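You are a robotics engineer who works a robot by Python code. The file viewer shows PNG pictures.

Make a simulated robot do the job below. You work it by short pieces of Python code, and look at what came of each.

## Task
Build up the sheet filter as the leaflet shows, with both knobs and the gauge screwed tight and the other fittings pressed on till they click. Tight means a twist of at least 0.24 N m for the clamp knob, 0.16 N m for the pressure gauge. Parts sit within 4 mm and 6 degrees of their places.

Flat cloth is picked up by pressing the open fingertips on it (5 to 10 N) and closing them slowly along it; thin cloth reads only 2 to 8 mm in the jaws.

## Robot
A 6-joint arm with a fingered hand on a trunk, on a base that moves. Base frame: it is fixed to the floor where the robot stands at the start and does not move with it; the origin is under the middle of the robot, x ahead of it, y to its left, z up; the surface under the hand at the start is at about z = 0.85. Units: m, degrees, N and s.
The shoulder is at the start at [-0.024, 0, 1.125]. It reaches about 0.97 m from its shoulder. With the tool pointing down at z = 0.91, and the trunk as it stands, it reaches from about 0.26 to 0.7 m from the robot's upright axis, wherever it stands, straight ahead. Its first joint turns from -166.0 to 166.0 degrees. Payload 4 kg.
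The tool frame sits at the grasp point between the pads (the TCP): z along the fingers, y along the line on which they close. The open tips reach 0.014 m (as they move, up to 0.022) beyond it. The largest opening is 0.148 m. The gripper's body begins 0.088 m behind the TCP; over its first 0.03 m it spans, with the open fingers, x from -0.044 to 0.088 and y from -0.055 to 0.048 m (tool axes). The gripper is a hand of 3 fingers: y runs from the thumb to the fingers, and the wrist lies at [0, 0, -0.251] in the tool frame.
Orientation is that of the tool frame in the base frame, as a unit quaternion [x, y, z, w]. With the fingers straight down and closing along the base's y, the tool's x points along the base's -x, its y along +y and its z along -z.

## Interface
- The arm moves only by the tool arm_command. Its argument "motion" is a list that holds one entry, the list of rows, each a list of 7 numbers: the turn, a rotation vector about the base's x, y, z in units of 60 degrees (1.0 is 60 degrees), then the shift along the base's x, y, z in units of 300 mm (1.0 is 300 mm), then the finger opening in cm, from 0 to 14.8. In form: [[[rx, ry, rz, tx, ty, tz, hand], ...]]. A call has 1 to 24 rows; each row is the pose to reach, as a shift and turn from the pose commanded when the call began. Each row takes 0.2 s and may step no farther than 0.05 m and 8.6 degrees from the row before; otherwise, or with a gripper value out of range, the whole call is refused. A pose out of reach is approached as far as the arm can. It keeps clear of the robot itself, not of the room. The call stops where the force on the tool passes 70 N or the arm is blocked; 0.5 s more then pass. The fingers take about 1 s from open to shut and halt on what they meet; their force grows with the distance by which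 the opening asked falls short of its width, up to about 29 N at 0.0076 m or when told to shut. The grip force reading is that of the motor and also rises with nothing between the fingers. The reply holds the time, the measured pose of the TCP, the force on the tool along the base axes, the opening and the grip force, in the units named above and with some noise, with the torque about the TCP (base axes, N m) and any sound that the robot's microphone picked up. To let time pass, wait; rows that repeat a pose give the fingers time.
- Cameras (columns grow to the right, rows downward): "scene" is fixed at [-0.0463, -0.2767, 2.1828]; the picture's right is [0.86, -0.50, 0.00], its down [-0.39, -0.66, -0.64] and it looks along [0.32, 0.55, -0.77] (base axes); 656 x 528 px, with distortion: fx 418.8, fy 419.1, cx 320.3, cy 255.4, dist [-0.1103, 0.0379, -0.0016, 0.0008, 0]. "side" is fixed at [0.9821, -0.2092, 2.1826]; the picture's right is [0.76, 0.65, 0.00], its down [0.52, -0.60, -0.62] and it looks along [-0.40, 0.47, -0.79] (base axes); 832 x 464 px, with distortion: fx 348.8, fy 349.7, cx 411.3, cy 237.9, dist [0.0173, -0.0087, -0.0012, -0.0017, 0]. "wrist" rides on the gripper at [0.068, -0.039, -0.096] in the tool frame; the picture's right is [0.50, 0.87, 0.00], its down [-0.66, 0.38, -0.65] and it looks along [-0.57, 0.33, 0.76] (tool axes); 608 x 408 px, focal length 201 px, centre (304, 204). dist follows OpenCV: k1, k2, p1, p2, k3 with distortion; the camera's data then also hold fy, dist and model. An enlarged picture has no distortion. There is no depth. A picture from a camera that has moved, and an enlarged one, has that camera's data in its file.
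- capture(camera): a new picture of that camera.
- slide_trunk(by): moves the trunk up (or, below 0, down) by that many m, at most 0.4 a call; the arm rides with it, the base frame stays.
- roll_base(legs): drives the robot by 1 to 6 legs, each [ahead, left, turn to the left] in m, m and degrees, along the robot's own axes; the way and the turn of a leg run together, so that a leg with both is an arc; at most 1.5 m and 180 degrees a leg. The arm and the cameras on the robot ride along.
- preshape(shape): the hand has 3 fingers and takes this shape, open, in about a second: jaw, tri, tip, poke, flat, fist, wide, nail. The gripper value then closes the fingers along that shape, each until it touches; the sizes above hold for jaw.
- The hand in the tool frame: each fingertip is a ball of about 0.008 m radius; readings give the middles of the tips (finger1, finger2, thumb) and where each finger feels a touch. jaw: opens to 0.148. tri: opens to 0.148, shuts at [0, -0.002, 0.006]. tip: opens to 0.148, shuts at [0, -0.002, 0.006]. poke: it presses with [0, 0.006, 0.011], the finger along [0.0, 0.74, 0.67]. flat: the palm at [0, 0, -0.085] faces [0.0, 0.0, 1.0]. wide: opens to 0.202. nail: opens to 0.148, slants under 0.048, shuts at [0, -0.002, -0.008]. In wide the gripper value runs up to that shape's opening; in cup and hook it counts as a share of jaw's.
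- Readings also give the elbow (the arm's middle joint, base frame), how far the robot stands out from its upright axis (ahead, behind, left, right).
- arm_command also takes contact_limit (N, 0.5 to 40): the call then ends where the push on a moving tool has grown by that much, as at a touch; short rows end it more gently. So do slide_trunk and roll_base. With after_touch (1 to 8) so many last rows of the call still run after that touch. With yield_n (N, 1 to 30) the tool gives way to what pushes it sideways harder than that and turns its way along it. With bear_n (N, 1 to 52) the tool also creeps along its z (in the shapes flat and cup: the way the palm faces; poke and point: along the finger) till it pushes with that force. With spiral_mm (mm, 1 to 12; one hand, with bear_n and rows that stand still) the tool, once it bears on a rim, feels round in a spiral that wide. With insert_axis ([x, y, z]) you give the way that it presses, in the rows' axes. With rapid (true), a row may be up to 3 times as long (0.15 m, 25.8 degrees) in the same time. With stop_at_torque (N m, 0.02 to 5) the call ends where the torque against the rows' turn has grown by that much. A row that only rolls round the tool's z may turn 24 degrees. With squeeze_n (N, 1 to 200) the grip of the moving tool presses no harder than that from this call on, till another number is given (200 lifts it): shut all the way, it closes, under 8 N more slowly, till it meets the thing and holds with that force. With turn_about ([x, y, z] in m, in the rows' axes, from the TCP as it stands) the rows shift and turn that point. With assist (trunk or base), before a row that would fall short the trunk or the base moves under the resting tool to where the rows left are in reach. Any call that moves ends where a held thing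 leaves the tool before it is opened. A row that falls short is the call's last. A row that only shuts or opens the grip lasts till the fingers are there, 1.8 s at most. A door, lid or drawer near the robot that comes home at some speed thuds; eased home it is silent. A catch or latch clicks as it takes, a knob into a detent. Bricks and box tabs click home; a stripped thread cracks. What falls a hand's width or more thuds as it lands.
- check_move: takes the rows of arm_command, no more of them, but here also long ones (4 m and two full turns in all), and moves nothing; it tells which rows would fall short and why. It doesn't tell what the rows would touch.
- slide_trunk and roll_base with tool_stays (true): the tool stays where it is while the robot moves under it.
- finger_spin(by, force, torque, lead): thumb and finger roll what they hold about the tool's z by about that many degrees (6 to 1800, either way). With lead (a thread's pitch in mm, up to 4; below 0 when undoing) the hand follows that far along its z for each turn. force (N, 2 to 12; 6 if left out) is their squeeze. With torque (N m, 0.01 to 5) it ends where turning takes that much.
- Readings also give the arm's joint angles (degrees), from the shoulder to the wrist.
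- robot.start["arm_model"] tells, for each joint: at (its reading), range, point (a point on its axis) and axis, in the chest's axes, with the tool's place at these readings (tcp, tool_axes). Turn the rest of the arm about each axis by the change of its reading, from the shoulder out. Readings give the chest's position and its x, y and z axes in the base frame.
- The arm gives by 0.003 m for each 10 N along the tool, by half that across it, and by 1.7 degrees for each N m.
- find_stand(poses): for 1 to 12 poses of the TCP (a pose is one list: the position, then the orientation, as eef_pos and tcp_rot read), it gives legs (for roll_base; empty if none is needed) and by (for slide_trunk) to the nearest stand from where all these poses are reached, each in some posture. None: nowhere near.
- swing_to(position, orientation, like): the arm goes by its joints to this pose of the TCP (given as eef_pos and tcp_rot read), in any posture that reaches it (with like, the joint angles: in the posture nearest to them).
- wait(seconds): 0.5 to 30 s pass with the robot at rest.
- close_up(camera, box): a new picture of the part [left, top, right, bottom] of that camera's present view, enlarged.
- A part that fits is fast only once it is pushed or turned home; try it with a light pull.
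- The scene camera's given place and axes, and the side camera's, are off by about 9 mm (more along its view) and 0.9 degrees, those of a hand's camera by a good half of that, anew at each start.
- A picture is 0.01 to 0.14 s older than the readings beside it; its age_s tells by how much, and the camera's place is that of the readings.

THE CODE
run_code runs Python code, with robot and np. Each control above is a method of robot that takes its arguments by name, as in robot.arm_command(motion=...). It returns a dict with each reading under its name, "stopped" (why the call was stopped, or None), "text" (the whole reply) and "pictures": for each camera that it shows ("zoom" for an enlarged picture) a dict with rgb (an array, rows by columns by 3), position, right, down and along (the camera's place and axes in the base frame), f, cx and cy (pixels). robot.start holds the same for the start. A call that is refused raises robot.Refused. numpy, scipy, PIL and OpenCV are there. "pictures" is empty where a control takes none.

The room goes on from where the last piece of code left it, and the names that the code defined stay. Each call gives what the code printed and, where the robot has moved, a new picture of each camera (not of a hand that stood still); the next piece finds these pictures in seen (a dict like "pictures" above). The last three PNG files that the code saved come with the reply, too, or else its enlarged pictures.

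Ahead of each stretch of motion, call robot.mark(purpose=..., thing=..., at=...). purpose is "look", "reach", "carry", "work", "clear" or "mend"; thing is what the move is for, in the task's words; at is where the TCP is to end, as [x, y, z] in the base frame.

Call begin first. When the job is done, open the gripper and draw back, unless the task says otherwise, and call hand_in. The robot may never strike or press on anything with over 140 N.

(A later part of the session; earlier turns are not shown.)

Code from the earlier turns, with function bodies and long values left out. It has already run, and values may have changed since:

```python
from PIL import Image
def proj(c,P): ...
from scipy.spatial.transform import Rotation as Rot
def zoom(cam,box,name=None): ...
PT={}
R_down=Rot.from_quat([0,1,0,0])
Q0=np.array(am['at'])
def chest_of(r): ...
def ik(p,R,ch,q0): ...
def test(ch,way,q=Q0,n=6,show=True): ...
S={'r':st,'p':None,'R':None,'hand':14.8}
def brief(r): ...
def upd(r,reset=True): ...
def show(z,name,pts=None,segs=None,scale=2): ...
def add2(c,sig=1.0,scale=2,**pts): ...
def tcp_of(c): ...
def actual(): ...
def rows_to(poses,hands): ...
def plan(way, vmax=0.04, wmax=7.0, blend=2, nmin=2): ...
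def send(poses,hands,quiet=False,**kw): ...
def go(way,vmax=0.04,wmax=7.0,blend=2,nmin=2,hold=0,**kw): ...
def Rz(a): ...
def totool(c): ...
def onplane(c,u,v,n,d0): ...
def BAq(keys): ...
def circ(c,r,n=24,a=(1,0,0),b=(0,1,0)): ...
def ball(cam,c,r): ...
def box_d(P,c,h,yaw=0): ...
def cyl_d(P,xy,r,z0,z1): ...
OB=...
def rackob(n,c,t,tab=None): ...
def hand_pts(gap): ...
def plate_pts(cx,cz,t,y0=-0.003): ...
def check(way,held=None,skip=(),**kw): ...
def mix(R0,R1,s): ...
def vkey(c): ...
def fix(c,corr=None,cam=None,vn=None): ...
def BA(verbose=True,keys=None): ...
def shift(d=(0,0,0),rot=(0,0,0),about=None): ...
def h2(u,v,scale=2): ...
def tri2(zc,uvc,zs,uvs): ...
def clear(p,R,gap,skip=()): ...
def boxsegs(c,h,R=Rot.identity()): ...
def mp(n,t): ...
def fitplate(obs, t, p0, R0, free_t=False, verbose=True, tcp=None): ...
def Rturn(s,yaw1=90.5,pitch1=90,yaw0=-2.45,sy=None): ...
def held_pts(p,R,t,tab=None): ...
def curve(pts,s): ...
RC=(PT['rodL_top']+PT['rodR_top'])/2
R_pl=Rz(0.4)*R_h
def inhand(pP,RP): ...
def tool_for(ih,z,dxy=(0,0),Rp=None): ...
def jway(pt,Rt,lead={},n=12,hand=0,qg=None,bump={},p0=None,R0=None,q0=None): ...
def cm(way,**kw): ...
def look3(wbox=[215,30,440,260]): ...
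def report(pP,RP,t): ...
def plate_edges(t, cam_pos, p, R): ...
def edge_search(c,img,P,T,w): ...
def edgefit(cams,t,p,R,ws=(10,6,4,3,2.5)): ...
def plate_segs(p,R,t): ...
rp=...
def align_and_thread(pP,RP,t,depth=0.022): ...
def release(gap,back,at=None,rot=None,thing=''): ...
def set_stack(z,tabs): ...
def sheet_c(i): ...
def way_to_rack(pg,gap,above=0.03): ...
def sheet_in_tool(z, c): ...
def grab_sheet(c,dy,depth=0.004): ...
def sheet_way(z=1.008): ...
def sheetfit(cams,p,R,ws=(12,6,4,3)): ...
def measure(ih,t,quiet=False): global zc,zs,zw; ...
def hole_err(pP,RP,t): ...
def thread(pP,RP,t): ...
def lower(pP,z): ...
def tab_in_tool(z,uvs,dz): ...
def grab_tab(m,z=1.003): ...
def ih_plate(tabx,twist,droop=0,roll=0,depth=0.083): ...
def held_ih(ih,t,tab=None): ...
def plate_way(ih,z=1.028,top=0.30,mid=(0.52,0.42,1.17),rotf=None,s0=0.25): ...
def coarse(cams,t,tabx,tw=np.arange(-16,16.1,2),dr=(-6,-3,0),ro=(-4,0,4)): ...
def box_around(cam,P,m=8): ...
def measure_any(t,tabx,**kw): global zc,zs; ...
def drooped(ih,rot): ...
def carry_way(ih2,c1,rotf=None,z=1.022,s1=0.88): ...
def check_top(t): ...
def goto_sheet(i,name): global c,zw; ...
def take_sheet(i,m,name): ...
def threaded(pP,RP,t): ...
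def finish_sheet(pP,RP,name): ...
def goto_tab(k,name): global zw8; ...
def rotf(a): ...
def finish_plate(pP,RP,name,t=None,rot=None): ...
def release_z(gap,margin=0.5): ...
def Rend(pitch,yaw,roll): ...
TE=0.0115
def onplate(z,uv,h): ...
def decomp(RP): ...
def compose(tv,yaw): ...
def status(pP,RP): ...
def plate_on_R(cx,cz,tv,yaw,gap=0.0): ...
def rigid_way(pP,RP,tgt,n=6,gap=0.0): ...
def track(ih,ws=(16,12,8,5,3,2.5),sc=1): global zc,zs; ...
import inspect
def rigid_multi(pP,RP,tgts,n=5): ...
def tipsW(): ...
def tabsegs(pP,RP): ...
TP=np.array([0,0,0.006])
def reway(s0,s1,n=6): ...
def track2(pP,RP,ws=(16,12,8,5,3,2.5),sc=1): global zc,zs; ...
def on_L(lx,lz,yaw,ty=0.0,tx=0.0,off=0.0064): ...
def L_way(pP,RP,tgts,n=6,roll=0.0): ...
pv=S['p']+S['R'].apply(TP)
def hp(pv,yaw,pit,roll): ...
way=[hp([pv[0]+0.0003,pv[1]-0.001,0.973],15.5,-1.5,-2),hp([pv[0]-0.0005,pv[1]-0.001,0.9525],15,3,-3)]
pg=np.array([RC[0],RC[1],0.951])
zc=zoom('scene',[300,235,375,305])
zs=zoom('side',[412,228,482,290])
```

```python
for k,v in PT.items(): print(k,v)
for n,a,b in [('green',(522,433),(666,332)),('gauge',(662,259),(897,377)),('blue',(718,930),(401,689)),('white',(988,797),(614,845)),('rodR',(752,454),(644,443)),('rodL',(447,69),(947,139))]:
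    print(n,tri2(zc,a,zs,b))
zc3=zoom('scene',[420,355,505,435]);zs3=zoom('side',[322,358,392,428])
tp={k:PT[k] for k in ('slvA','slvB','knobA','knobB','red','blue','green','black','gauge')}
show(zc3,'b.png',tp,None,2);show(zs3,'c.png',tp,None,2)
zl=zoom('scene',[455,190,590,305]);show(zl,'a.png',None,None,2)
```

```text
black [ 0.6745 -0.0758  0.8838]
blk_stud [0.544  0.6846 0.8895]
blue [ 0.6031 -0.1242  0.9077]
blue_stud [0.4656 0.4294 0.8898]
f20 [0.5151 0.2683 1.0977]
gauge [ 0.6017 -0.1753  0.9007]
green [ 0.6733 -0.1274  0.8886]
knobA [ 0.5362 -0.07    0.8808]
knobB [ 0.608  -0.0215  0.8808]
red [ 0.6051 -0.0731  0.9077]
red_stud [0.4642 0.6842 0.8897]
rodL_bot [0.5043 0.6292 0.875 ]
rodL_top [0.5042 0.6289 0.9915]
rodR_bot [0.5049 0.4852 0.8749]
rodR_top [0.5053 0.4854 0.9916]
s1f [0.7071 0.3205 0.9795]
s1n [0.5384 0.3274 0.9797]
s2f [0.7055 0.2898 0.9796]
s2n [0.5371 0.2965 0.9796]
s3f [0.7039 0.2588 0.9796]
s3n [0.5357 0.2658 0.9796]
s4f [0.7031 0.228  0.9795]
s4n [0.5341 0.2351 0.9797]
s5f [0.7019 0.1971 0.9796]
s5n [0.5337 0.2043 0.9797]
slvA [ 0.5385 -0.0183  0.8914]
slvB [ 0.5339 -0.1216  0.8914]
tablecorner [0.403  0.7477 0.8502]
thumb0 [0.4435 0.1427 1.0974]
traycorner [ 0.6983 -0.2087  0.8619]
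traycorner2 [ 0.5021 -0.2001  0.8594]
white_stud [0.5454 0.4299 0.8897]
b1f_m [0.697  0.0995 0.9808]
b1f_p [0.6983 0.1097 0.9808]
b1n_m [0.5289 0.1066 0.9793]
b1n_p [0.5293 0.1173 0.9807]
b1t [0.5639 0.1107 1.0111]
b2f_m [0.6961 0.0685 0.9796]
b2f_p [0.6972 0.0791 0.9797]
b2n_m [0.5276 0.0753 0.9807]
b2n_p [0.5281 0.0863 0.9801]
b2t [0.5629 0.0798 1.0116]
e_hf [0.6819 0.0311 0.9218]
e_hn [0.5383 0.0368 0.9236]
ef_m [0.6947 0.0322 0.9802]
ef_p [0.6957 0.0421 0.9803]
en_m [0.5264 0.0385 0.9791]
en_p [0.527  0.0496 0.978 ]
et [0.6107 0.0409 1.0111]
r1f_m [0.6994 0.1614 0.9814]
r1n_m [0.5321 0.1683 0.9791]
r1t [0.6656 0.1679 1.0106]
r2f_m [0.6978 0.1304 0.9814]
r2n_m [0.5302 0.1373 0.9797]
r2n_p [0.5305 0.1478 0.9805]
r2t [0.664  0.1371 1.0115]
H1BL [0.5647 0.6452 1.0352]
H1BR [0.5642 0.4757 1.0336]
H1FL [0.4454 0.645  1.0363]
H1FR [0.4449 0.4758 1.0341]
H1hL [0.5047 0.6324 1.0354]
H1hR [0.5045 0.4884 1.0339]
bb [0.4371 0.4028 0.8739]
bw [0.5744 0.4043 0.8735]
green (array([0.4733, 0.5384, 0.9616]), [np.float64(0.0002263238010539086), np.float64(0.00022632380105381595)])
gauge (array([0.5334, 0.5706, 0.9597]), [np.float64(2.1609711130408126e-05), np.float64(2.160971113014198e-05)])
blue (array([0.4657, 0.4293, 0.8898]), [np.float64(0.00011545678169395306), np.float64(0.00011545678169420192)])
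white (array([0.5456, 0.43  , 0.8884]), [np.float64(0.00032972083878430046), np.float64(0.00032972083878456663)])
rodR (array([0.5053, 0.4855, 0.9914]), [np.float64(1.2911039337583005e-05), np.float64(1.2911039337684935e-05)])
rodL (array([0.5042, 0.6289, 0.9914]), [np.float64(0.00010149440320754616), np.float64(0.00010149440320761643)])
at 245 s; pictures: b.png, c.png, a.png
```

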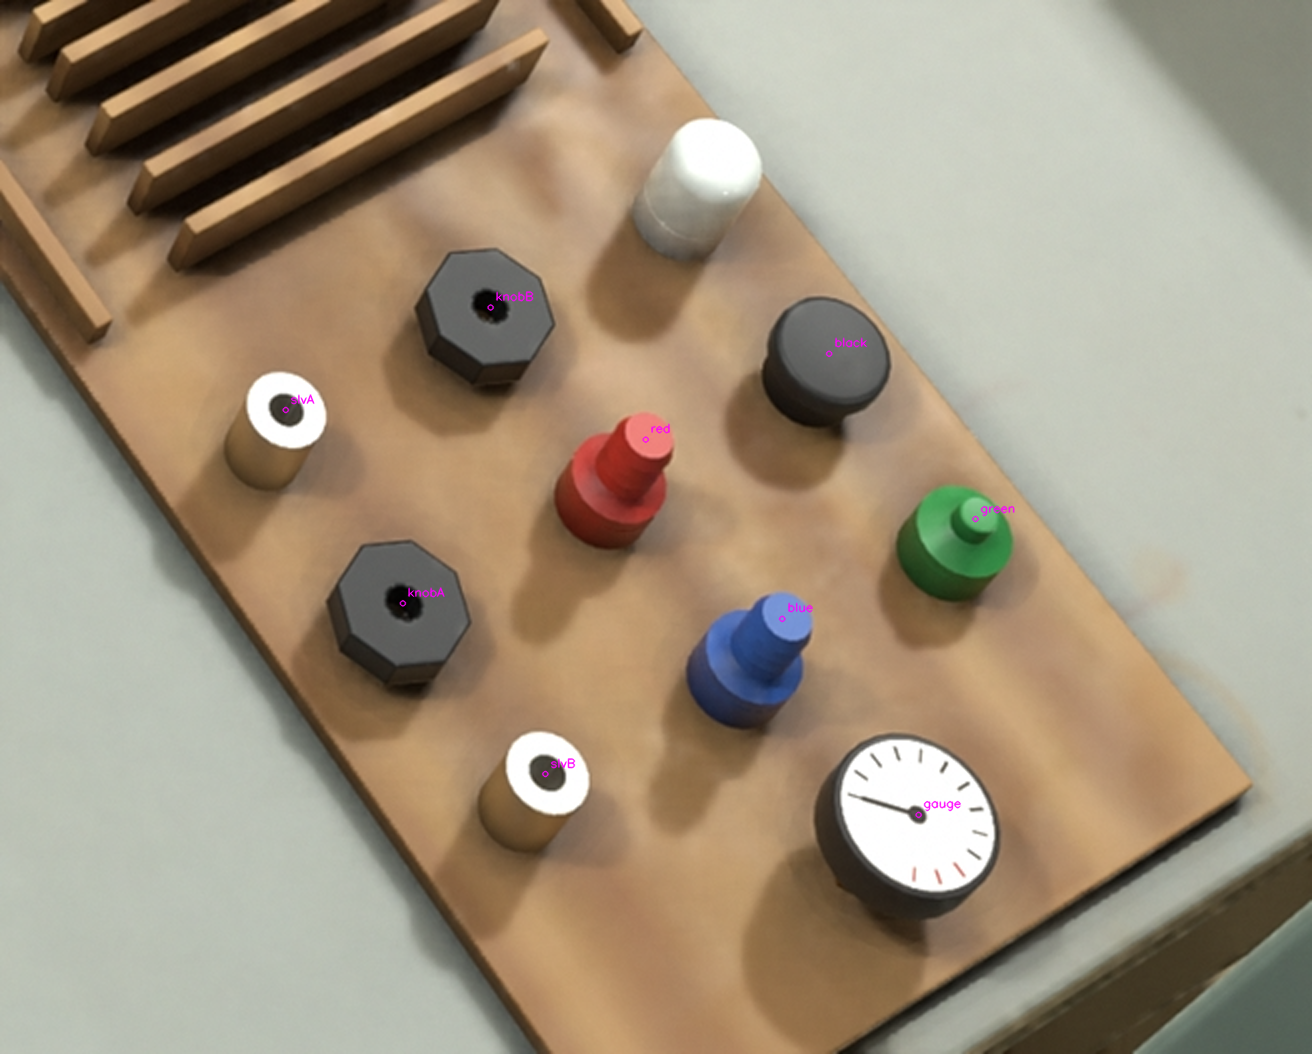

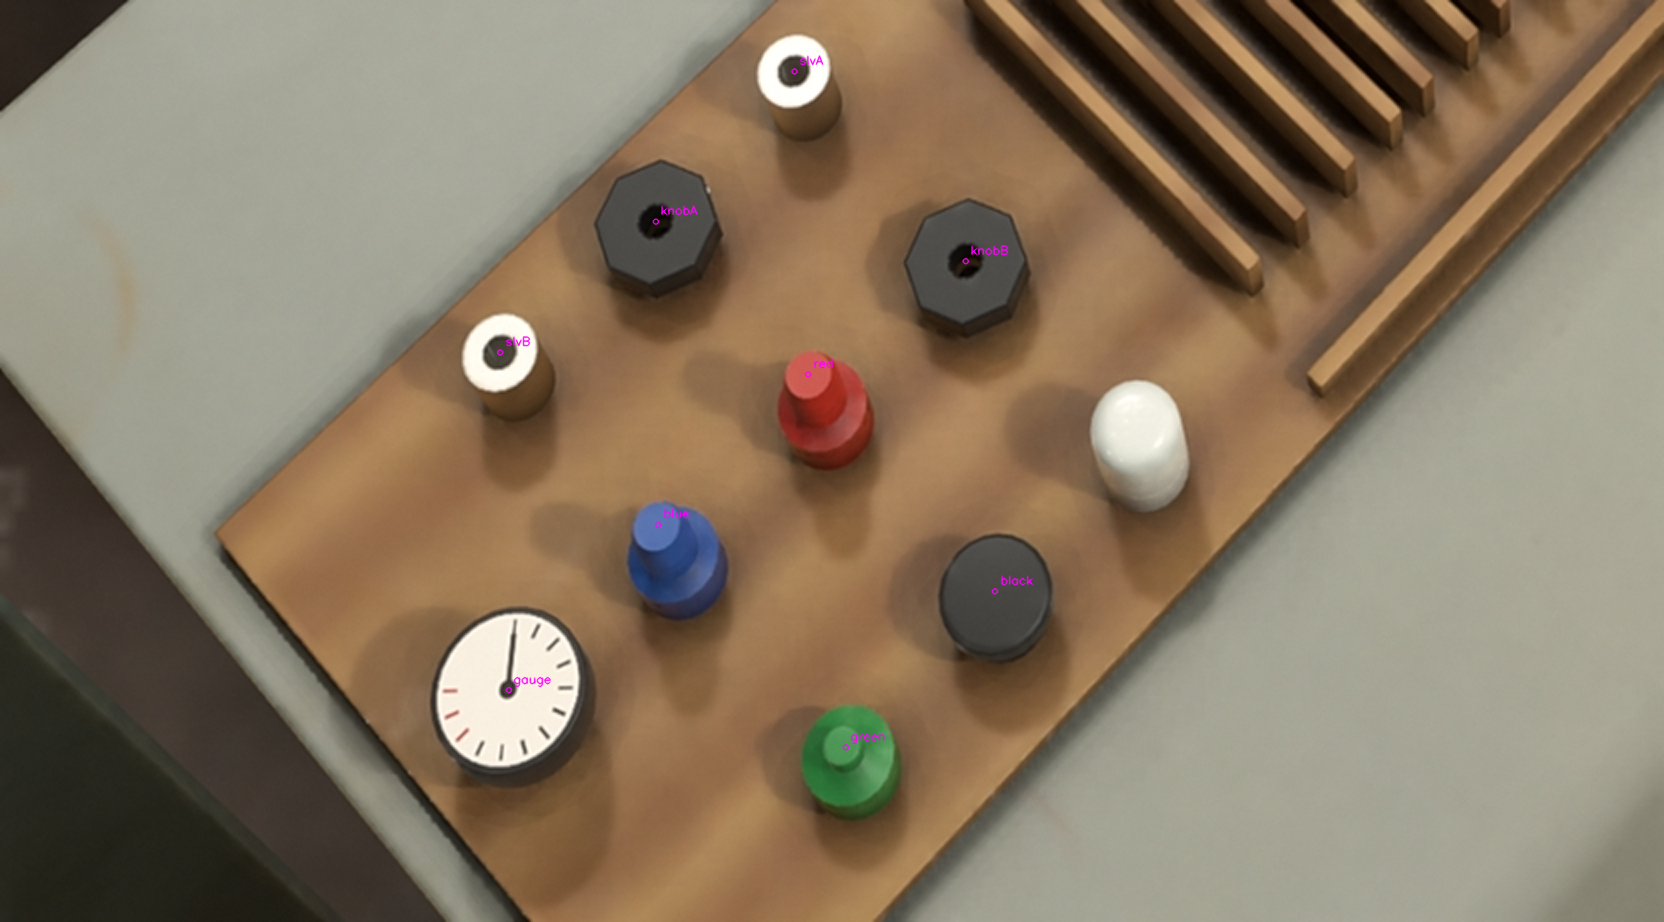

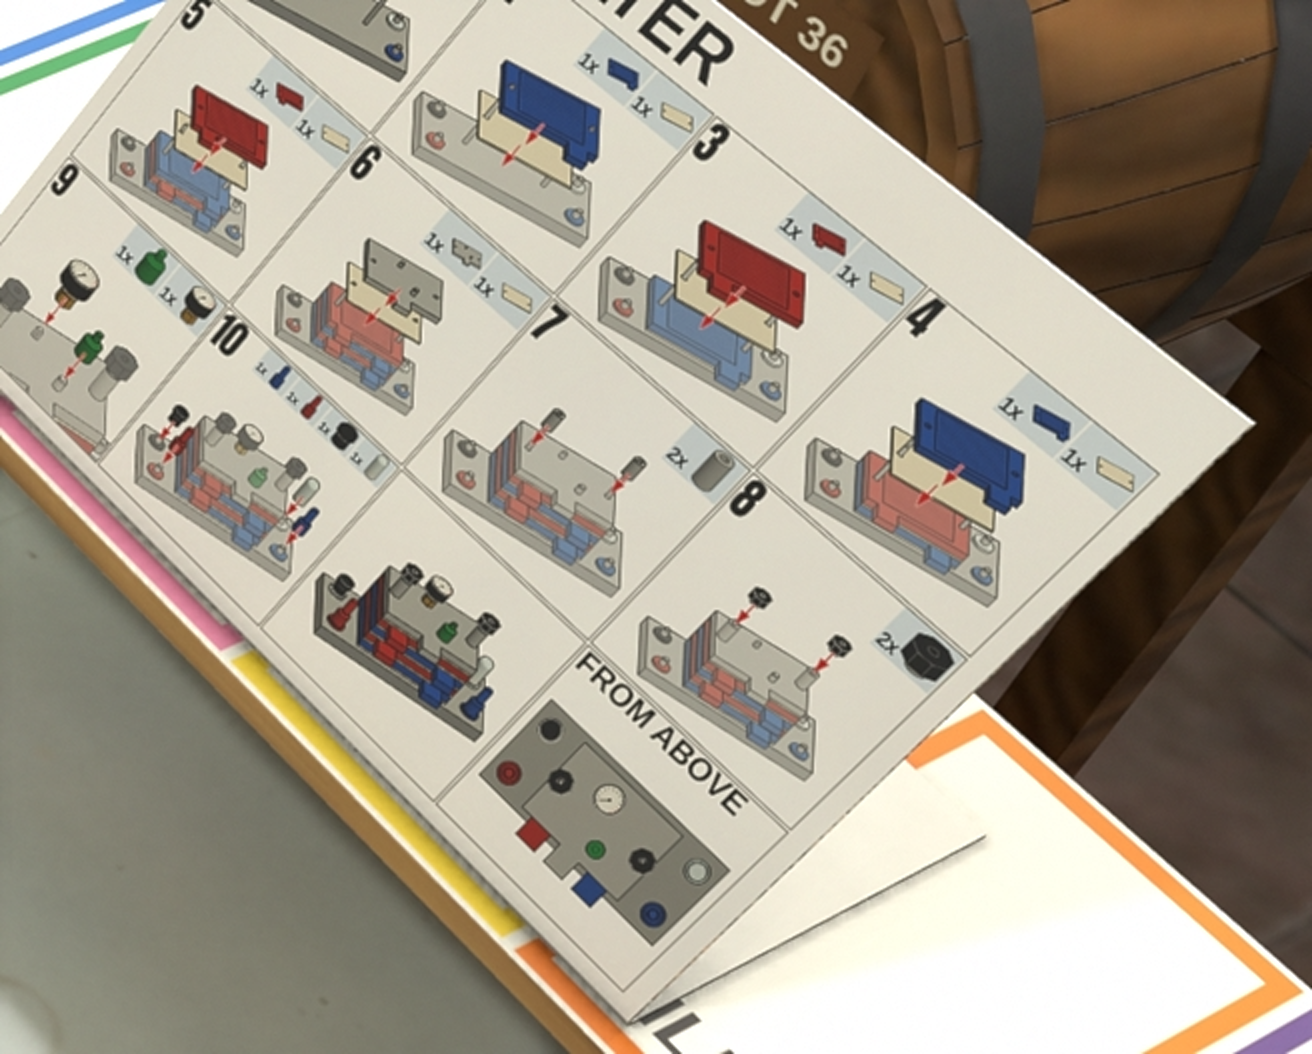

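```python
def zoomat(cam,P,half=0.03):
    c=fix(dict(seen[cam],cam=cam));uv=proj(c,P)[0];d=np.linalg.norm(np.array(P)-c['position']);h=c['f']*half/d
    H,W=seen[cam]['rgb'].shape[:2];hx=h*W/H
    return zoom(cam,[float(uv[0]-hx),float(uv[1]-h),float(uv[0]+hx),float(uv[1]+h)])
def draw(z,segs,pts=None,scale=1):
    show(z,'_t.png',pts,segs,scale);return np.array(Image.open('_t.png'))
def montage(ims,name,cols=2):
    h=max(i.shape[0] for i in ims);w=max(i.shape[1] for i in ims);rows=(len(ims)+cols-1)//cols
    M=np.zeros((h*rows,w*cols,3),np.uint8)
    for k,i in enumerate(ims): M[k//cols*h:k//cols*h+i.shape[0],k%cols*w:k%cols*w+i.shape[1]]=i
    Image.fromarray(M).save(name)
def cs(p,lst): 
    out=[]
    for z,d in lst:
        c=circ(np.array([p[0],p[1],z]),d/2,32);out+= c if isinstance(c,list) and np.array(c).ndim==3 else [c]
    return out
segs=cs(PT['slvA'],[(0.8914,0.020),(0.8914,0.009),(0.861,0.020)])+cs(PT['slvB'],[(0.8914,0.020),(0.8914,0.009),(0.861,0.020)])+cs(PT['knobA'],[(0.8808,0.034),(0.8808,0.009),(0.869,0.034),(0.861,0.02)])+cs(PT['knobB'],[(0.8808,0.034),(0.8808,0.009),(0.869,0.034),(0.861,0.02)])
zc4=zoomat('scene',[0.56,-0.06,0.88],0.085);zs4=zoomat('side',[0.56,-0.06,0.88],0.085)
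show(zc4,'b.png',None,segs,2);show(zs4,'c.png',None,segs,2)
```

```text
at 245 s; pictures: b.png, c.png
```

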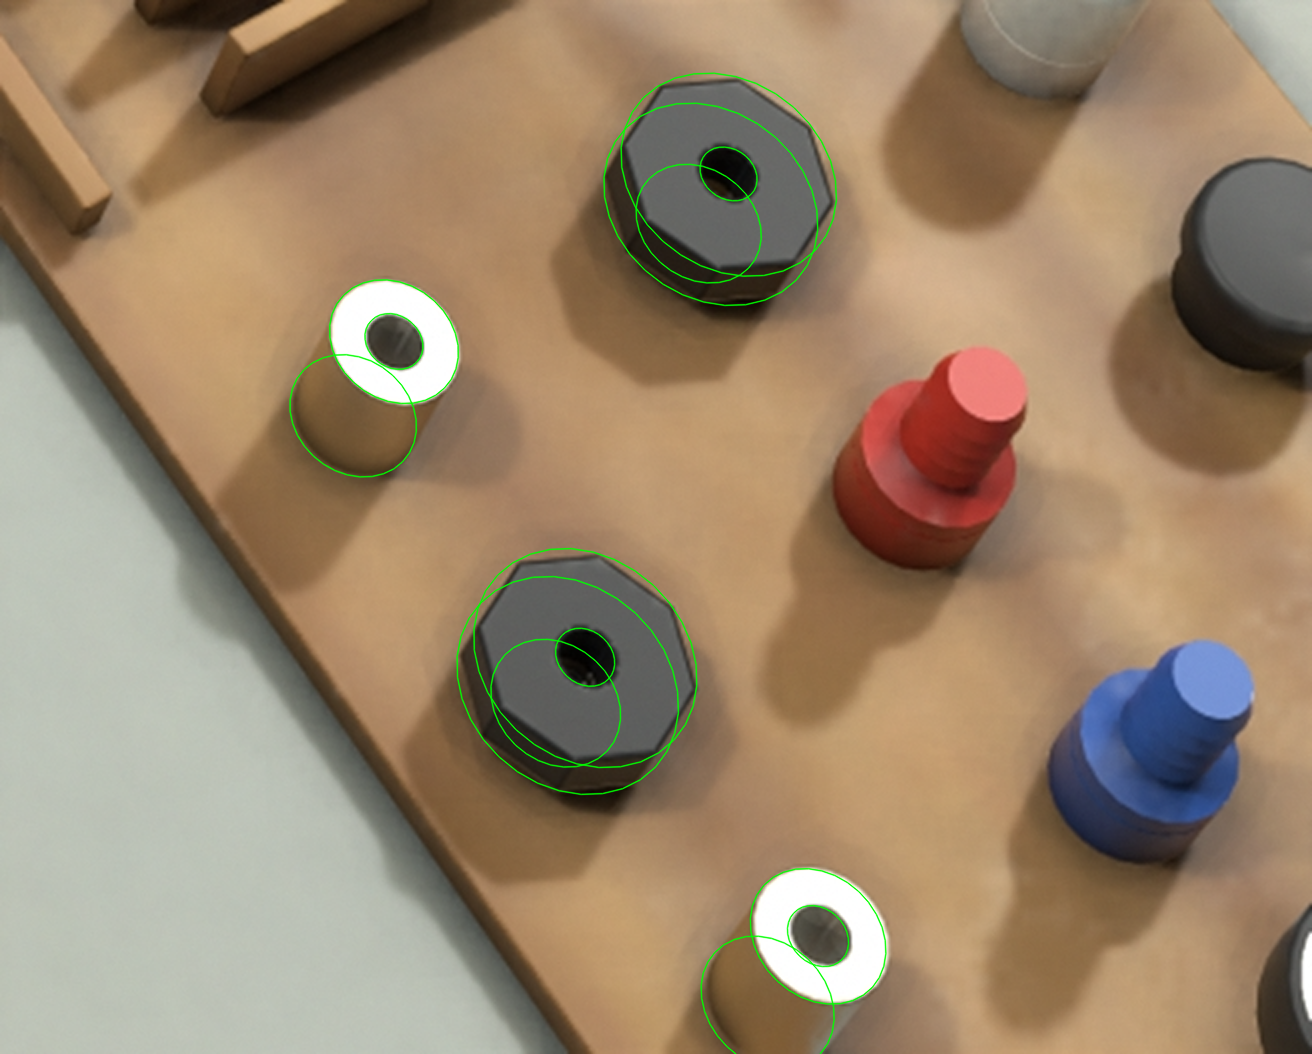

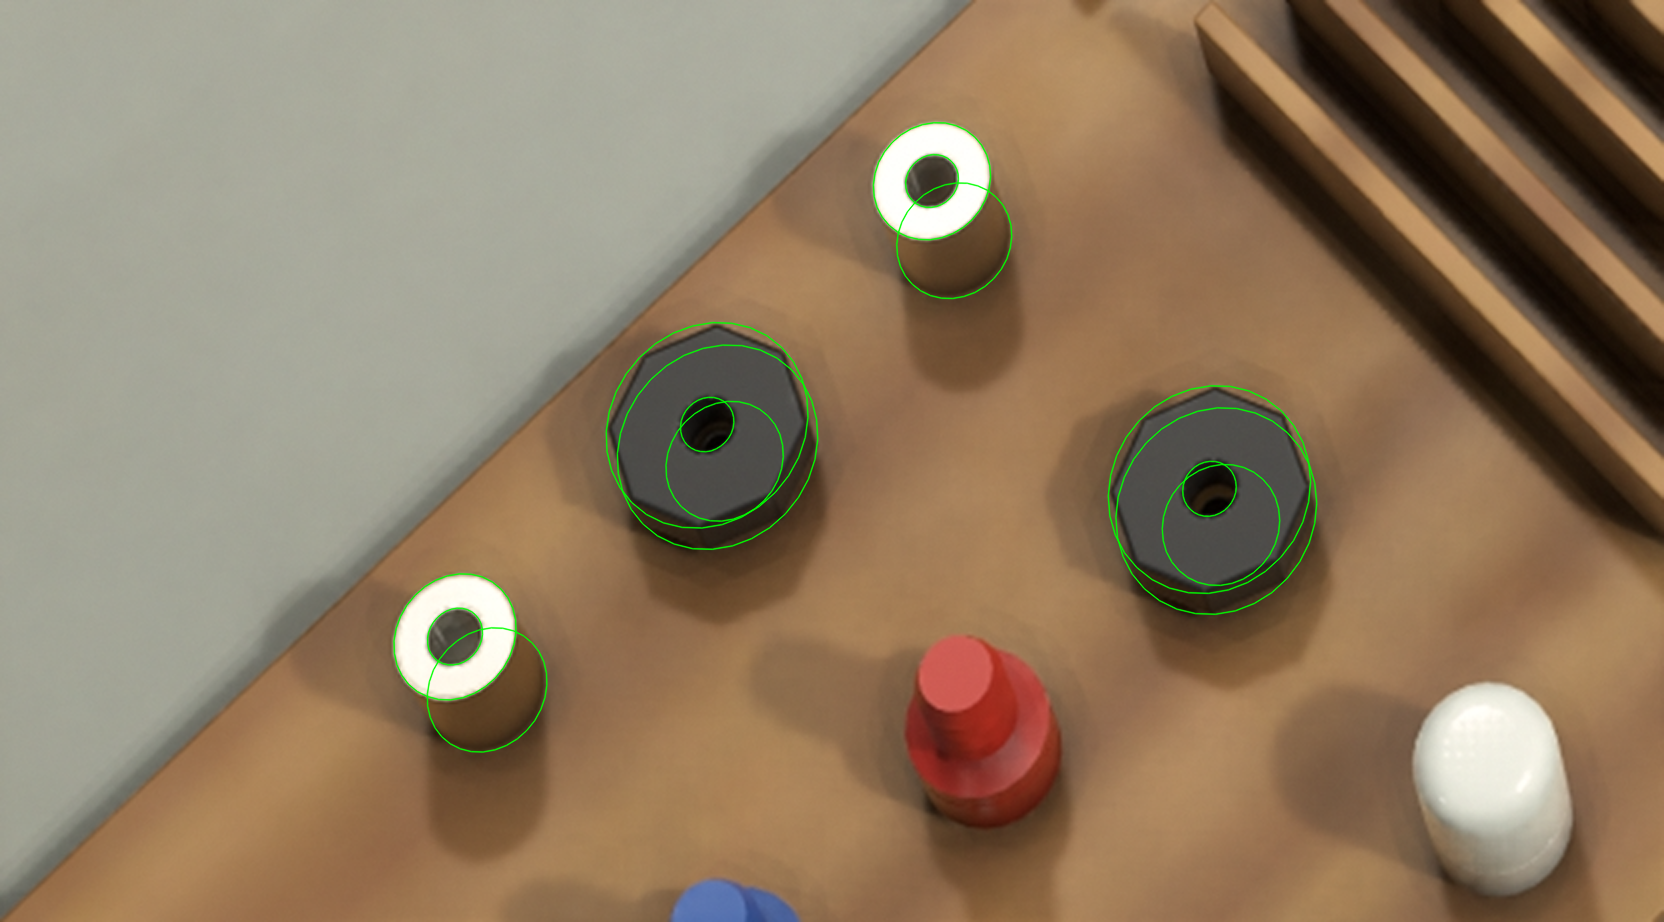

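```python
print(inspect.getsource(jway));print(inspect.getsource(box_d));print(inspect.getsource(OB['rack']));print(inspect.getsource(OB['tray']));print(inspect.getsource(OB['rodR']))
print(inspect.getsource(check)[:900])
zc3=zoom('scene',[420,355,505,435]);zs3=zoom('side',[322,358,392,428])
# white cap: centre of its foot
print(tri2(zc3,(709,160),zs3,(1137,428)))
ch=chest_of(S['r'])
for yaw in (-90,-60,-30,0,30,60,90,120,180):
    R=Rz(yaw)*R_down
    print(yaw,[ik(np.array(p),R,ch,Q0)[0].round(0).astype(int).tolist() for p in ([0.5385,-0.018,0.887],[0.505,0.485,0.98],[0.504,0.629,0.98])])
```

```text
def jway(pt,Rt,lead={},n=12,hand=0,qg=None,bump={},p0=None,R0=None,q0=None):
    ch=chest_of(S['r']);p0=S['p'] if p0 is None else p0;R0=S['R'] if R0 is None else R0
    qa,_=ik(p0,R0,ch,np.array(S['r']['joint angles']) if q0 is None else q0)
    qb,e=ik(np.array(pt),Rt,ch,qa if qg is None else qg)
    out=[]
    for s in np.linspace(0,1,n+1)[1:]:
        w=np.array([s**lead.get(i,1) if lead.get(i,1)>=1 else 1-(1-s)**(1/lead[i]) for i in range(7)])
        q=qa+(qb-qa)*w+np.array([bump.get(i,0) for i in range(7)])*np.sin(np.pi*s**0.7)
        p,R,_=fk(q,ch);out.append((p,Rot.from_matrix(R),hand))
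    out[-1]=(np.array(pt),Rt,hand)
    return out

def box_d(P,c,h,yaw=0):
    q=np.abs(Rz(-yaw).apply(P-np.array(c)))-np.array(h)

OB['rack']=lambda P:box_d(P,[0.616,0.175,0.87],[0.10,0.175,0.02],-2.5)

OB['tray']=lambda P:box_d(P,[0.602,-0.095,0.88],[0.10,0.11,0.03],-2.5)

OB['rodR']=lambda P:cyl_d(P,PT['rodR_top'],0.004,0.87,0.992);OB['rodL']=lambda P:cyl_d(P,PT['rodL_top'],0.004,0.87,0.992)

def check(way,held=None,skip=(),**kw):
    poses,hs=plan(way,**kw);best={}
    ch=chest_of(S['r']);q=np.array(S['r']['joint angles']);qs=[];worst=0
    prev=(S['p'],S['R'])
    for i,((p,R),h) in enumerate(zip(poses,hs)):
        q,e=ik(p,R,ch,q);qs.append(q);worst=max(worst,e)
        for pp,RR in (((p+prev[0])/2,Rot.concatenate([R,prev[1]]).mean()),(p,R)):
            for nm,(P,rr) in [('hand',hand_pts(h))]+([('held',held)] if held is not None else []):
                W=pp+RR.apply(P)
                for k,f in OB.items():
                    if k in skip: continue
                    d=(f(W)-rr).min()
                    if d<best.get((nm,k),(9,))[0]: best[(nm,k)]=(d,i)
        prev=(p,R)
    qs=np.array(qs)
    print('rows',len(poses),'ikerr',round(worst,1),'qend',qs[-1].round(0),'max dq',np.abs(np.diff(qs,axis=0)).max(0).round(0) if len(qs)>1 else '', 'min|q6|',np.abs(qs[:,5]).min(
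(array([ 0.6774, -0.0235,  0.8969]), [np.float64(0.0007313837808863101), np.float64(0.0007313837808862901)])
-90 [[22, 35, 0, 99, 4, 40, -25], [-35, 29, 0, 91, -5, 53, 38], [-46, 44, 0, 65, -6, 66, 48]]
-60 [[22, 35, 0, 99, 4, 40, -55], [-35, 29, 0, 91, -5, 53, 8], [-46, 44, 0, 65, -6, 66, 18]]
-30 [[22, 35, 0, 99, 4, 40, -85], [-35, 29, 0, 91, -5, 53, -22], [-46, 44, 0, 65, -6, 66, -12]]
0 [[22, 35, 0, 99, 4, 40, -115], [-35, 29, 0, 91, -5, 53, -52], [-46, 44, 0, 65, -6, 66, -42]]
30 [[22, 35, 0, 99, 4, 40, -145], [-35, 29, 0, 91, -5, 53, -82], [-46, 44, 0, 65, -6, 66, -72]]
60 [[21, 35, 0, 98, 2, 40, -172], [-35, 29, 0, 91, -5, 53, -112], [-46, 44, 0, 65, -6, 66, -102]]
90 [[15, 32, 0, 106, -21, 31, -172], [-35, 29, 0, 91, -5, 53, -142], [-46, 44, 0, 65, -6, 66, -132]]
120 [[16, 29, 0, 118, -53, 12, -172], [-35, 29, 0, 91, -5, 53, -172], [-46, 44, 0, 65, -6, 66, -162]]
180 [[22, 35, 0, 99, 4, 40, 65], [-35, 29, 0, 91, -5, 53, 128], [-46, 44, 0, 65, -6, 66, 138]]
at 245 s; pictures: 556_zoom.png, 557_zoom.png
```

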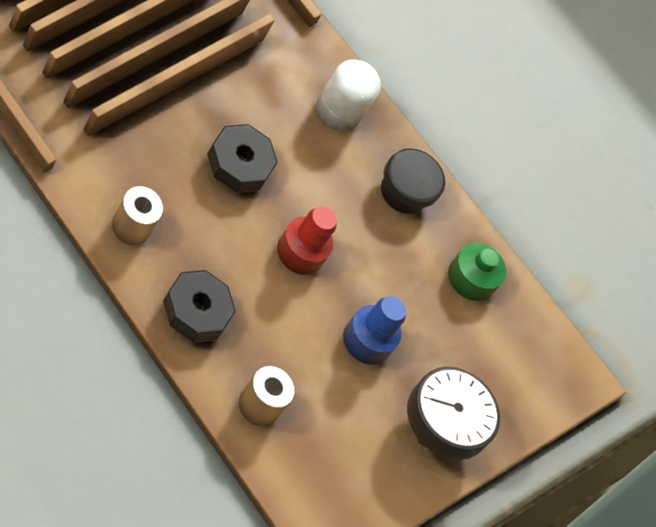

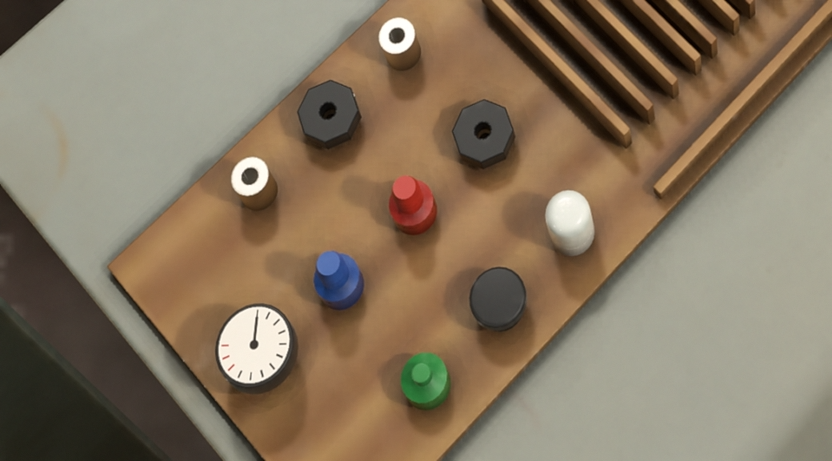

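```python
PT['white']=np.array([0.6768,-0.0240,0.899]);PT['green_stud']=np.array([0.4733,0.5384,0.9616]);PT['gauge_stud']=np.array([0.5334,0.5706,0.9597])
ZT=0.861;ZP=0.9503
SH={'slvA':[(0.010,0,0.0304)],'slvB':[(0.010,0,0.0304)],'knobA':[(0.017,0,0.02)],'knobB':[(0.017,0,0.02)],'red':[(0.012,0,0.021),(0.0068,0,0.047)],'blue':[(0.012,0,0.021),(0.0068,0,0.047)],
    'green':[(0.012,0,0.019),(0.005,0,0.028)],'black':[(0.0138,0,0.023)],'white':[(0.0125,0,0.038)],'gauge':[(0.0205,0.022,0.040),(0.011,0,0.022)]}
def put(n,xy,z0):
    xy=np.array([xy[0],xy[1],0.]);OB[n]=(lambda xy,z0,sh:lambda P:np.min([cyl_d(P,xy,r,z0+a,z0+b) for r,a,b in sh],axis=0))(xy,z0,SH[n])
for n in SH: put(n,PT[n],ZT)
OB['tray']=lambda P:box_d(P,[0.602,-0.095,0.855],[0.10,0.11,0.006],-2.5)
OB['rack']=lambda P:box_d(P,[0.616,0.185,0.87],[0.10,0.165,0.02],-2.5)
set_stack(ZP,{'E':(0.0,ZP)})
for n in ('green_stud','gauge_stud'): OB[n]=(lambda p:lambda P:cyl_d(P,p,0.006,0.94,p[2]))(PT[n])
def Rd(yaw): return Rz(yaw)*R_down
print('open here',clear(S['p'],S['R'],14.8))
for yaw in (-150,-135,-120,-105,-90):
    print(yaw,clear([*PT['slvA'][:2],0.887],Rd(yaw),3.2,skip=('slvA',)),clear([*PT['slvB'][:2],0.887],Rd(yaw),3.2,skip=('slvB',)))
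pt=np.array([*PT['slvA'][:2],0.945]);Rt=Rd(-135)
qg=ik(pt,Rt,ch,Q0*[0,1,1,1,1,1,0])[0];print(qg)
way=jway(pt,Rt,n=12,hand=3.2,qg=qg,lead={},bump={1:-8})
for p,R,h in way: print(p,R.apply([0,0,1]).round(2))
check(way,vmax=0.045,wmax=7.5)
```

```text
open here [(1.6, 'tabB'), (31.5, 'stack'), (36.9, 'tabR')]
-150 [(3.2, 'rack'), (5.3, 'knobA'), (12.0, 'tray')] [(7.2, 'knobA'), (7.5, 'blue'), (12.0, 'tray')]
-135 [(1.2, 'knobA'), (8.5, 'rack'), (12.0, 'tray')] [(12.0, 'tray'), (12.7, 'blue'), (13.8, 'knobA')]
-120 [(0.1, 'knobA'), (12.0, 'tray'), (13.3, 'rack')] [(12.0, 'tray'), (18.5, 'knobA'), (19.0, 'table')]
-105 [(2.4, 'knobA'), (6.4, 'rack'), (12.0, 'tray')] [(11.5, 'knobA'), (12.0, 'tray'), (19.0, 'table')]
-90 [(1.9, 'rack'), (7.3, 'knobA'), (12.0, 'tray')] [(5.3, 'knobA'), (12.0, 'tray'), (19.0, 'table')]
[22.4893 28.9549  0.     97.4571  3.9916 46.6236 19.9498]
[0.4502 0.4801 0.9873] [ 1.   -0.06 -0.05]
[0.4898 0.3969 0.9971] [ 0.92 -0.37 -0.1 ]
[0.5057 0.3159 0.9967] [ 0.76 -0.62 -0.18]
[0.5033 0.245  0.9891] [ 0.54 -0.79 -0.29]
[0.49   0.1884 0.9766] [ 0.29 -0.87 -0.4 ]
[0.4735 0.1471 0.9616] [ 0.06 -0.85 -0.53]
[0.4607 0.1189 0.9464] [-0.14 -0.75 -0.65]
[0.4568 0.0991 0.9334] [-0.26 -0.59 -0.76]
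[0.4642 0.0816 0.9249] [-0.31 -0.41 -0.86]
[0.4827 0.0597 0.9228] [-0.27 -0.23 -0.93]
[0.5093 0.0278 0.929 ] [-0.16 -0.09 -0.98]
[ 0.5385 -0.0183  0.945 ] [ 0.  0. -1.]
rows 34 ikerr 0.0 qend [22. 29.  0. 97.  4. 47. 20.] max dq [3. 2. 0. 1. 4. 2. 1.] min|q6| 47.0
   [(('hand', 'tabE'), np.float64(-1.2), 1), (('hand', 'stack'), np.float64(9.6), 2), (('hand', 'rack'), np.float64(14.3), 28), (('hand', 'rodR'), np.float64(23.8), 4), (('hand', 'tabB'), np.float64(23.9), 1), (('hand', 'green_stud'), np.float64(26.9), 2)]
at 245 s; pictures: none, as the robot has not moved
```

```python
from scipy.interpolate import CubicSpline
def bez(ctrl,n=16):
    from math import comb
    C=np.array(ctrl,float);m=len(C)-1
    return [sum(comb(m,k)*s**k*(1-s)**(m-k)*C[k] for k in range(m+1)) for s in np.linspace(0,1,n+1)[1:]]
def arc(ctrl,Rt,hand,n=16,r0=0.0,r1=1.0,h0=0.0,h1=1.0):
    P=bez([S['p']]+list(ctrl),n);out=[]
    for i,p in enumerate(P):
        s=(i+1)/n;a=np.clip((s-r0)/(r1-r0),0,1);b=np.clip((s-h0)/(h1-h0),0,1)
        out.append((p,mix(S['R'],Rt,a),S['hand']+(hand-S['hand'])*b))
    return out
for yaw in (-25,-20,-15): print(yaw,clear([*PT['slvA'][:2],0.889],Rd(yaw),2.9,skip=('slvA',)))
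Rt=Rd(-22);pt=np.array([*PT['slvA'][:2],0.935])
way=arc([[0.375,0.51,1.03],[0.44,0.27,1.03],[0.535,0.0,1.02],pt],Rt,2.9,r1=0.92)
q=np.array(S['r']['joint angles'])
for p,R,h in way:
    q,e=ik(p,R,ch,q);print(p,R.apply([0,0,1]).round(2),q.round(0),round(e,1))
check(way,vmax=0.045,wmax=7.8);cm(way,vmax=0.045,wmax=7.8)
```

```text
-25 [(5.5, 'knobA'), (6.4, 'rack'), (14.0, 'tray')]
-20 [(4.2, 'knobA'), (8.1, 'rack'), (14.0, 'tray')]
-15 [(3.3, 'knobA'), (10.0, 'rack'), (14.0, 'tray')]
[0.3823 0.5378 0.9735] [ 0.98  0.16 -0.11] [ -72.   46.    0.  134. -117.   91.    2.] 0.0
[0.3852 0.5143 0.987 ] [ 0.98  0.05 -0.18] [ -72.   40.    0.  135. -110.   86.    4.] 0.0
[0.391  0.4837 0.9978] [ 0.97 -0.04 -0.26] [ -71.   35.    0.  137. -105.   80.    7.] 0.0
[0.3992 0.447  1.006 ] [ 0.93 -0.12 -0.34] [ -68.   28.    0.  139. -102.   75.    9.] 0.0
[0.4097 0.4053 1.0119] [ 0.88 -0.2  -0.43] [-63.  22.   0. 142. -99.  69.  10.] 0.0
[0.4219 0.3598 1.0156] [ 0.82 -0.25 -0.52] [-56.  15.   0. 144. -98.  61.   9.] 0.0
[0.4355 0.3116 1.0173] [ 0.74 -0.29 -0.61] [-47.   9.   0. 145. -96.  53.   7.] 0.0
[0.4501 0.2622 1.017 ] [ 0.65 -0.31 -0.69] [-35.   4.   0. 144. -94.  43.   2.] 0.0
[0.4651 0.2126 1.0147] [ 0.56 -0.32 -0.77] [-23.   2.   0. 142. -87.  33.  -8.] 0.0
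[0.4801 0.1644 1.0104] [ 0.46 -0.3  -0.84] [-11.   2.   0. 137. -72.  25. -25.] 0.0
[0.4946 0.1188 1.004 ] [ 0.35 -0.27 -0.9 ] [ -1.   5.   0. 130. -46.  22. -52.] 0.0
[0.508  0.0772 0.9954] [ 0.25 -0.21 -0.94] [  7.  10.   0. 123. -22.  26. -75.] 0.0
[0.5197 0.0412 0.9845] [ 0.15 -0.15 -0.98] [ 14.  15.   0. 114.  -8.  33. -87.] 0.0
[0.5291 0.0122 0.9709] [ 0.06 -0.07 -1.  ] [ 19.  22.   0. 105.  -0.  41. -91.] 0.0
[ 0.5356 -0.0081  0.9546] [-0.  0. -1.] [ 22.  27.   0.  99.   4.  47. -92.] 0.0
[ 0.5385 -0.0183  0.935 ] [-0.  0. -1.] [ 22.  30.   0.  98.   4.  45. -93.] 0.0
rows 21 ikerr 0.0 qend [ 22.  30.   0.  98.   4.  45. -93.] max dq [10.  5.  0.  7. 21.  8. 21.] min|q6| 22.0
   [(('hand', 'tabE'), np.float64(13.3), 0), (('hand', 'tabB'), np.float64(28.1), 0), (('hand', 'tabR'), np.float64(29.7), 0), (('hand', 'slvA'), np.float64(31.6), 20), (('hand', 'rack'), np.float64(38.0), 20), (('hand', 'knobA'), np.float64(42.1), 20)]
every row is in reach
at 245 s; pictures: scene, wrist, side
```

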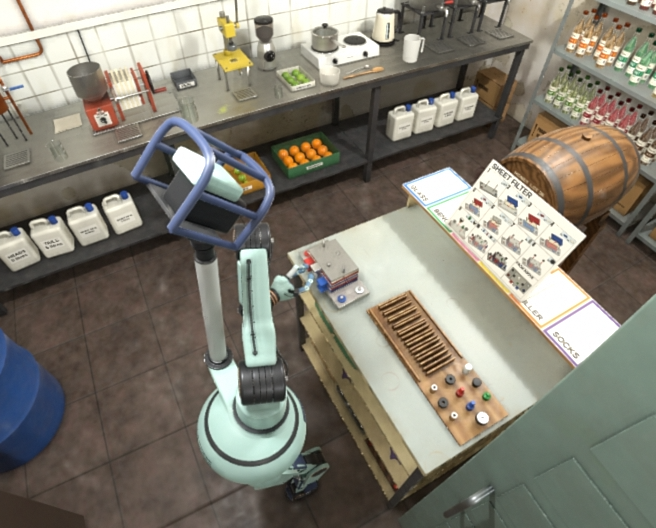

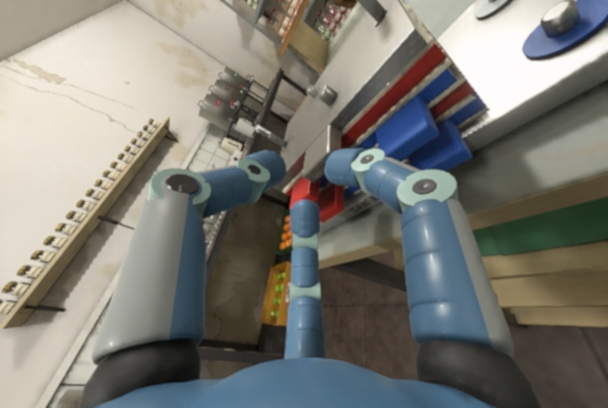

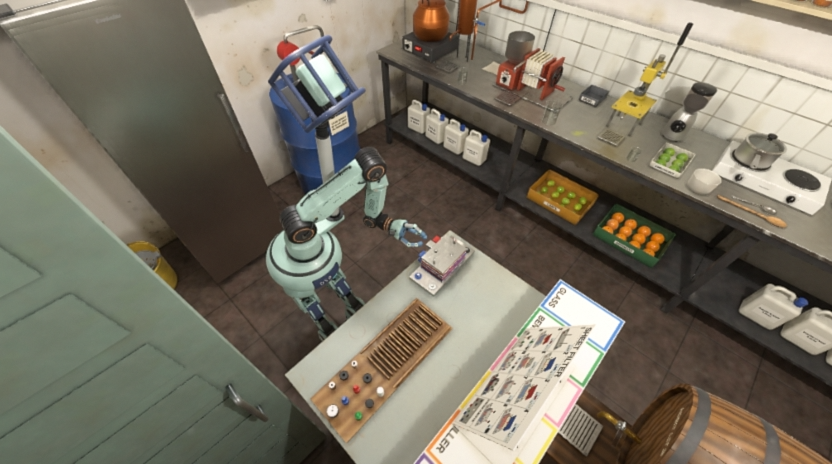

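```python
for ctrl,r1 in [([[0.39,0.55,1.04],[0.50,0.38,1.03],[0.54,0.02,1.02],pt],0.75),([[0.385,0.55,1.03],[0.52,0.40,1.04],[0.545,0.02,1.01],pt],0.85)]:
    way=arc(ctrl,Rt,2.9,r1=r1)
    q=np.array(S['r']['joint angles'])
    for p,R,h in way:
        q,e=ik(p,R,ch,q);print(p,R.apply([0,0,1]).round(2),q.round(0),round(e,1))
    check(way,vmax=0.045,wmax=7.8)
```

```text
[0.3866 0.5483 0.9755] [ 0.98  0.13 -0.13] [ -72.   45.    0.  131. -115.   89.    0.] 0.0
[0.3946 0.5358 0.9904] [ 0.98  0.01 -0.21] [ -73.   40.    0.  129. -107.   82.    1.] 0.0
[0.4055 0.5156 1.0018] [ 0.94 -0.1  -0.31] [-71.  34.   0. 128. -99.  76.   1.] 0.0
[0.4184 0.488  1.0102] [ 0.89 -0.19 -0.42] [-68.  29.   0. 128. -93.  70.   1.] 0.0
[0.4328 0.4537 1.016 ] [ 0.81 -0.26 -0.53] [-63.  23.   0. 128. -87.  63.   0.] 0.0
[0.4478 0.4133 1.0193] [ 0.71 -0.3  -0.64] [-56.  17.   0. 128. -80.  56.  -2.] 0.0
[0.4629 0.3678 1.0204] [ 0.6  -0.32 -0.74] [-47.  13.   0. 128. -72.  49.  -8.] 0.0
[0.4776 0.3184 1.0195] [ 0.47 -0.3  -0.83] [-36.   9.   0. 127. -62.  42. -18.] 0.0
[0.4913 0.2664 1.0166] [ 0.35 -0.26 -0.9 ] [-25.   8.   0. 124. -46.  37. -33.] 0.0
[0.5037 0.2132 1.0117] [ 0.22 -0.2  -0.95] [-12.   9.   0. 120. -27.  36. -52.] 0.0
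[0.5145 0.1607 1.0049] [ 0.11 -0.11 -0.99] [ -1.  12.   0. 114. -10.  41. -68.] 0.0
[0.5234 0.1107 0.9959] [-0.  0. -1.] [  9.  18.   0. 106.   1.  49. -77.] 0.0
[0.5304 0.0654 0.9847] [-0.  0. -1.] [ 14.  21.   0. 103.   2.  48. -83.] 0.0
[0.5352 0.0271 0.971 ] [-0.  0. -1.] [ 18.  24.   0. 101.   3.  48. -88.] 0.0
[ 0.5379 -0.0017  0.9546] [-0.  0. -1.] [ 21.  27.   0.  99.   4.  47. -91.] 0.0
[ 0.5385 -0.0183  0.935 ] [-0.  0. -1.] [ 22.  30.   0.  98.   4.  45. -93.] 0.0
rows 24 ikerr 0.0 qend [ 22.  30.   0.  98.   4.  45. -93.] max dq [ 8.  4.  0.  5. 12.  5. 12.] min|q6| 36.0
   [(('hand', 'tabE'), np.float64(12.5), 0), (('hand', 'tabB'), np.float64(27.9), 0), (('hand', 'tabR'), np.float64(28.6), 0), (('hand', 'slvA'), np.float64(31.6), 23), (('hand', 'rack'), np.float64(38.0), 23), (('hand', 'knobA'), np.float64(42.1), 23)]
[0.386  0.5487 0.9737] [ 0.98  0.15 -0.12] [ -72.   46.    0.  131. -116.   90.    0.] 0.0
[0.3944 0.5372 0.9877] [ 0.98  0.04 -0.19] [ -72.   41.    0.  130. -109.   83.    1.] 0.0
[0.4063 0.5183 0.999 ] [ 0.96 -0.06 -0.28] [ -71.   36.    0.  129. -103.   78.    2.] 0.0
[0.4208 0.4922 1.0076] [ 0.92 -0.15 -0.37] [-68.  30.   0. 129. -98.  72.   2.] 0.0
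[0.4367 0.4592 1.0138] [ 0.86 -0.22 -0.47] [-63.  25.   0. 129. -93.  66.   1.] 0.0
[0.4532 0.4199 1.0176] [ 0.78 -0.27 -0.56] [-57.  20.   0. 130. -88.  59.   0.] 0.0
[0.4696 0.3751 1.0191] [ 0.69 -0.31 -0.66] [-49.  15.   0. 130. -83.  52.  -3.] 0.0
[0.4851 0.3259 1.0182] [ 0.59 -0.32 -0.74] [-39.  11.   0. 130. -76.  44.  -9.] 0.0
[0.4992 0.2736 1.0152] [ 0.48 -0.31 -0.82] [-29.   9.   0. 128. -66.  37. -20.] 0.0
[0.5115 0.2198 1.01  ] [ 0.37 -0.27 -0.89] [-17.   8.   0. 125. -50.  32. -37.] 0.0
[0.5216 0.1662 1.0027] [ 0.26 -0.22 -0.94] [ -6.  10.   0. 120. -30.  31. -57.] 0.0
[0.5295 0.1149 0.9933] [ 0.15 -0.15 -0.98] [  4.  14.   0. 114. -13.  36. -73.] 0.0
[0.5351 0.0682 0.9819] [ 0.05 -0.06 -1.  ] [ 12.  20.   0. 106.  -2.  43. -83.] 0.0
[0.5383 0.0286 0.9683] [-0.  0. -1.] [ 18.  25.   0. 100.   3.  48. -88.] 0.0
[ 0.5393 -0.0013  0.9527] [-0.  0. -1.] [ 21.  28.   0.  98.   4.  47. -91.] 0.0
[ 0.5385 -0.0183  0.935 ] [-0.  0. -1.] [ 22.  30.   0.  98.   4.  45. -93.] 0.0
rows 22 ikerr 0.0 qend [ 22.  30.   0.  98.   4.  45. -93.] max dq [ 8.  5.  0.  6. 15.  6. 15.] min|q6| 31.0
   [(('hand', 'tabE'), np.float64(12.5), 0), (('hand', 'tabB'), np.float64(27.9), 0), (('hand', 'tabR'), np.float64(28.6), 0), (('hand', 'slvA'), np.float64(31.6), 21), (('hand', 'rack'), np.float64(38.0), 21), (('hand', 'stack'), np.float64(39.0), 6)]
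at 245 s; pictures: none, as the robot has not moved
```

```python
def evalway(way):
    q=np.array(S['r']['joint angles']);m=99;cl=(9e9,'')
    for p,R,h in way:
        q,e=ik(p,R,ch,q);m=min(m,max(q[0]+56,q[1]-30));cl=min(cl,clear(p,R,h)[0])
    return round(m,1),cl
for c1 in ([0.37,0.50,0.98],[0.38,0.47,0.98],[0.385,0.50,1.0]):
  for c2 in ([0.47,0.33,0.96],[0.52,0.33,0.97],[0.56,0.36,0.97]):
    for r1 in (0.7,0.85):
        way=arc([c1,c2,[0.545,0.02,1.02],pt],Rt,2.9,r1=r1,n=20);print(c1,c2,r1,evalway(way))
```

```text
[0.37, 0.5, 0.98] [0.47, 0.33, 0.96] 0.7 (np.float64(-3.2), (17.1, 'tabE'))
[0.37, 0.5, 0.98] [0.47, 0.33, 0.96] 0.85 (np.float64(-2.2), (17.7, 'tabE'))
[0.37, 0.5, 0.98] [0.52, 0.33, 0.97] 0.7 (np.float64(-3.4), (14.1, 'tabE'))
[0.37, 0.5, 0.98] [0.52, 0.33, 0.97] 0.85 (np.float64(-0.5), (14.5, 'tabE'))
[0.37, 0.5, 0.98] [0.56, 0.36, 0.97] 0.7 (np.float64(-2.6), (10.0, 'tabE'))
[0.37, 0.5, 0.98] [0.56, 0.36, 0.97] 0.85 (np.float64(0.1), (10.2, 'tabE'))
[0.38, 0.47, 0.98] [0.47, 0.33, 0.96] 0.7 (np.float64(-4.0), (15.5, 'tabE'))
[0.38, 0.47, 0.98] [0.47, 0.33, 0.96] 0.85 (np.float64(-0.7), (16.0, 'tabE'))
[0.38, 0.47, 0.98] [0.52, 0.33, 0.97] 0.7 (np.float64(-2.8), (13.3, 'tabE'))
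[0.38, 0.47, 0.98] [0.52, 0.33, 0.97] 0.85 (np.float64(-1.1), (13.8, 'tabE'))
[0.38, 0.47, 0.98] [0.56, 0.36, 0.97] 0.7 (np.float64(-2.0), (11.2, 'tabE'))
[0.38, 0.47, 0.98] [0.56, 0.36, 0.97] 0.85 (np.float64(-0.6), (11.7, 'stack'))
[0.385, 0.5, 1.0] [0.47, 0.33, 0.96] 0.7 (np.float64(-4.4), (15.8, 'tabE'))
[0.385, 0.5, 1.0] [0.47, 0.33, 0.96] 0.85 (np.float64(-1.5), (16.2, 'tabE'))
[0.385, 0.5, 1.0] [0.52, 0.33, 0.97] 0.7 (np.float64(-3.7), (14.0, 'tabE'))
[0.385, 0.5, 1.0] [0.52, 0.33, 0.97] 0.85 (np.float64(-1.8), (14.2, 'tabE'))
[0.385, 0.5, 1.0] [0.56, 0.36, 0.97] 0.7 (np.float64(-2.9), (12.3, 'tabE'))
[0.385, 0.5, 1.0] [0.56, 0.36, 0.97] 0.85 (np.float64(-1.2), (12.4, 'tabE'))
at 245 s; pictures: none, as the robot has not moved
```

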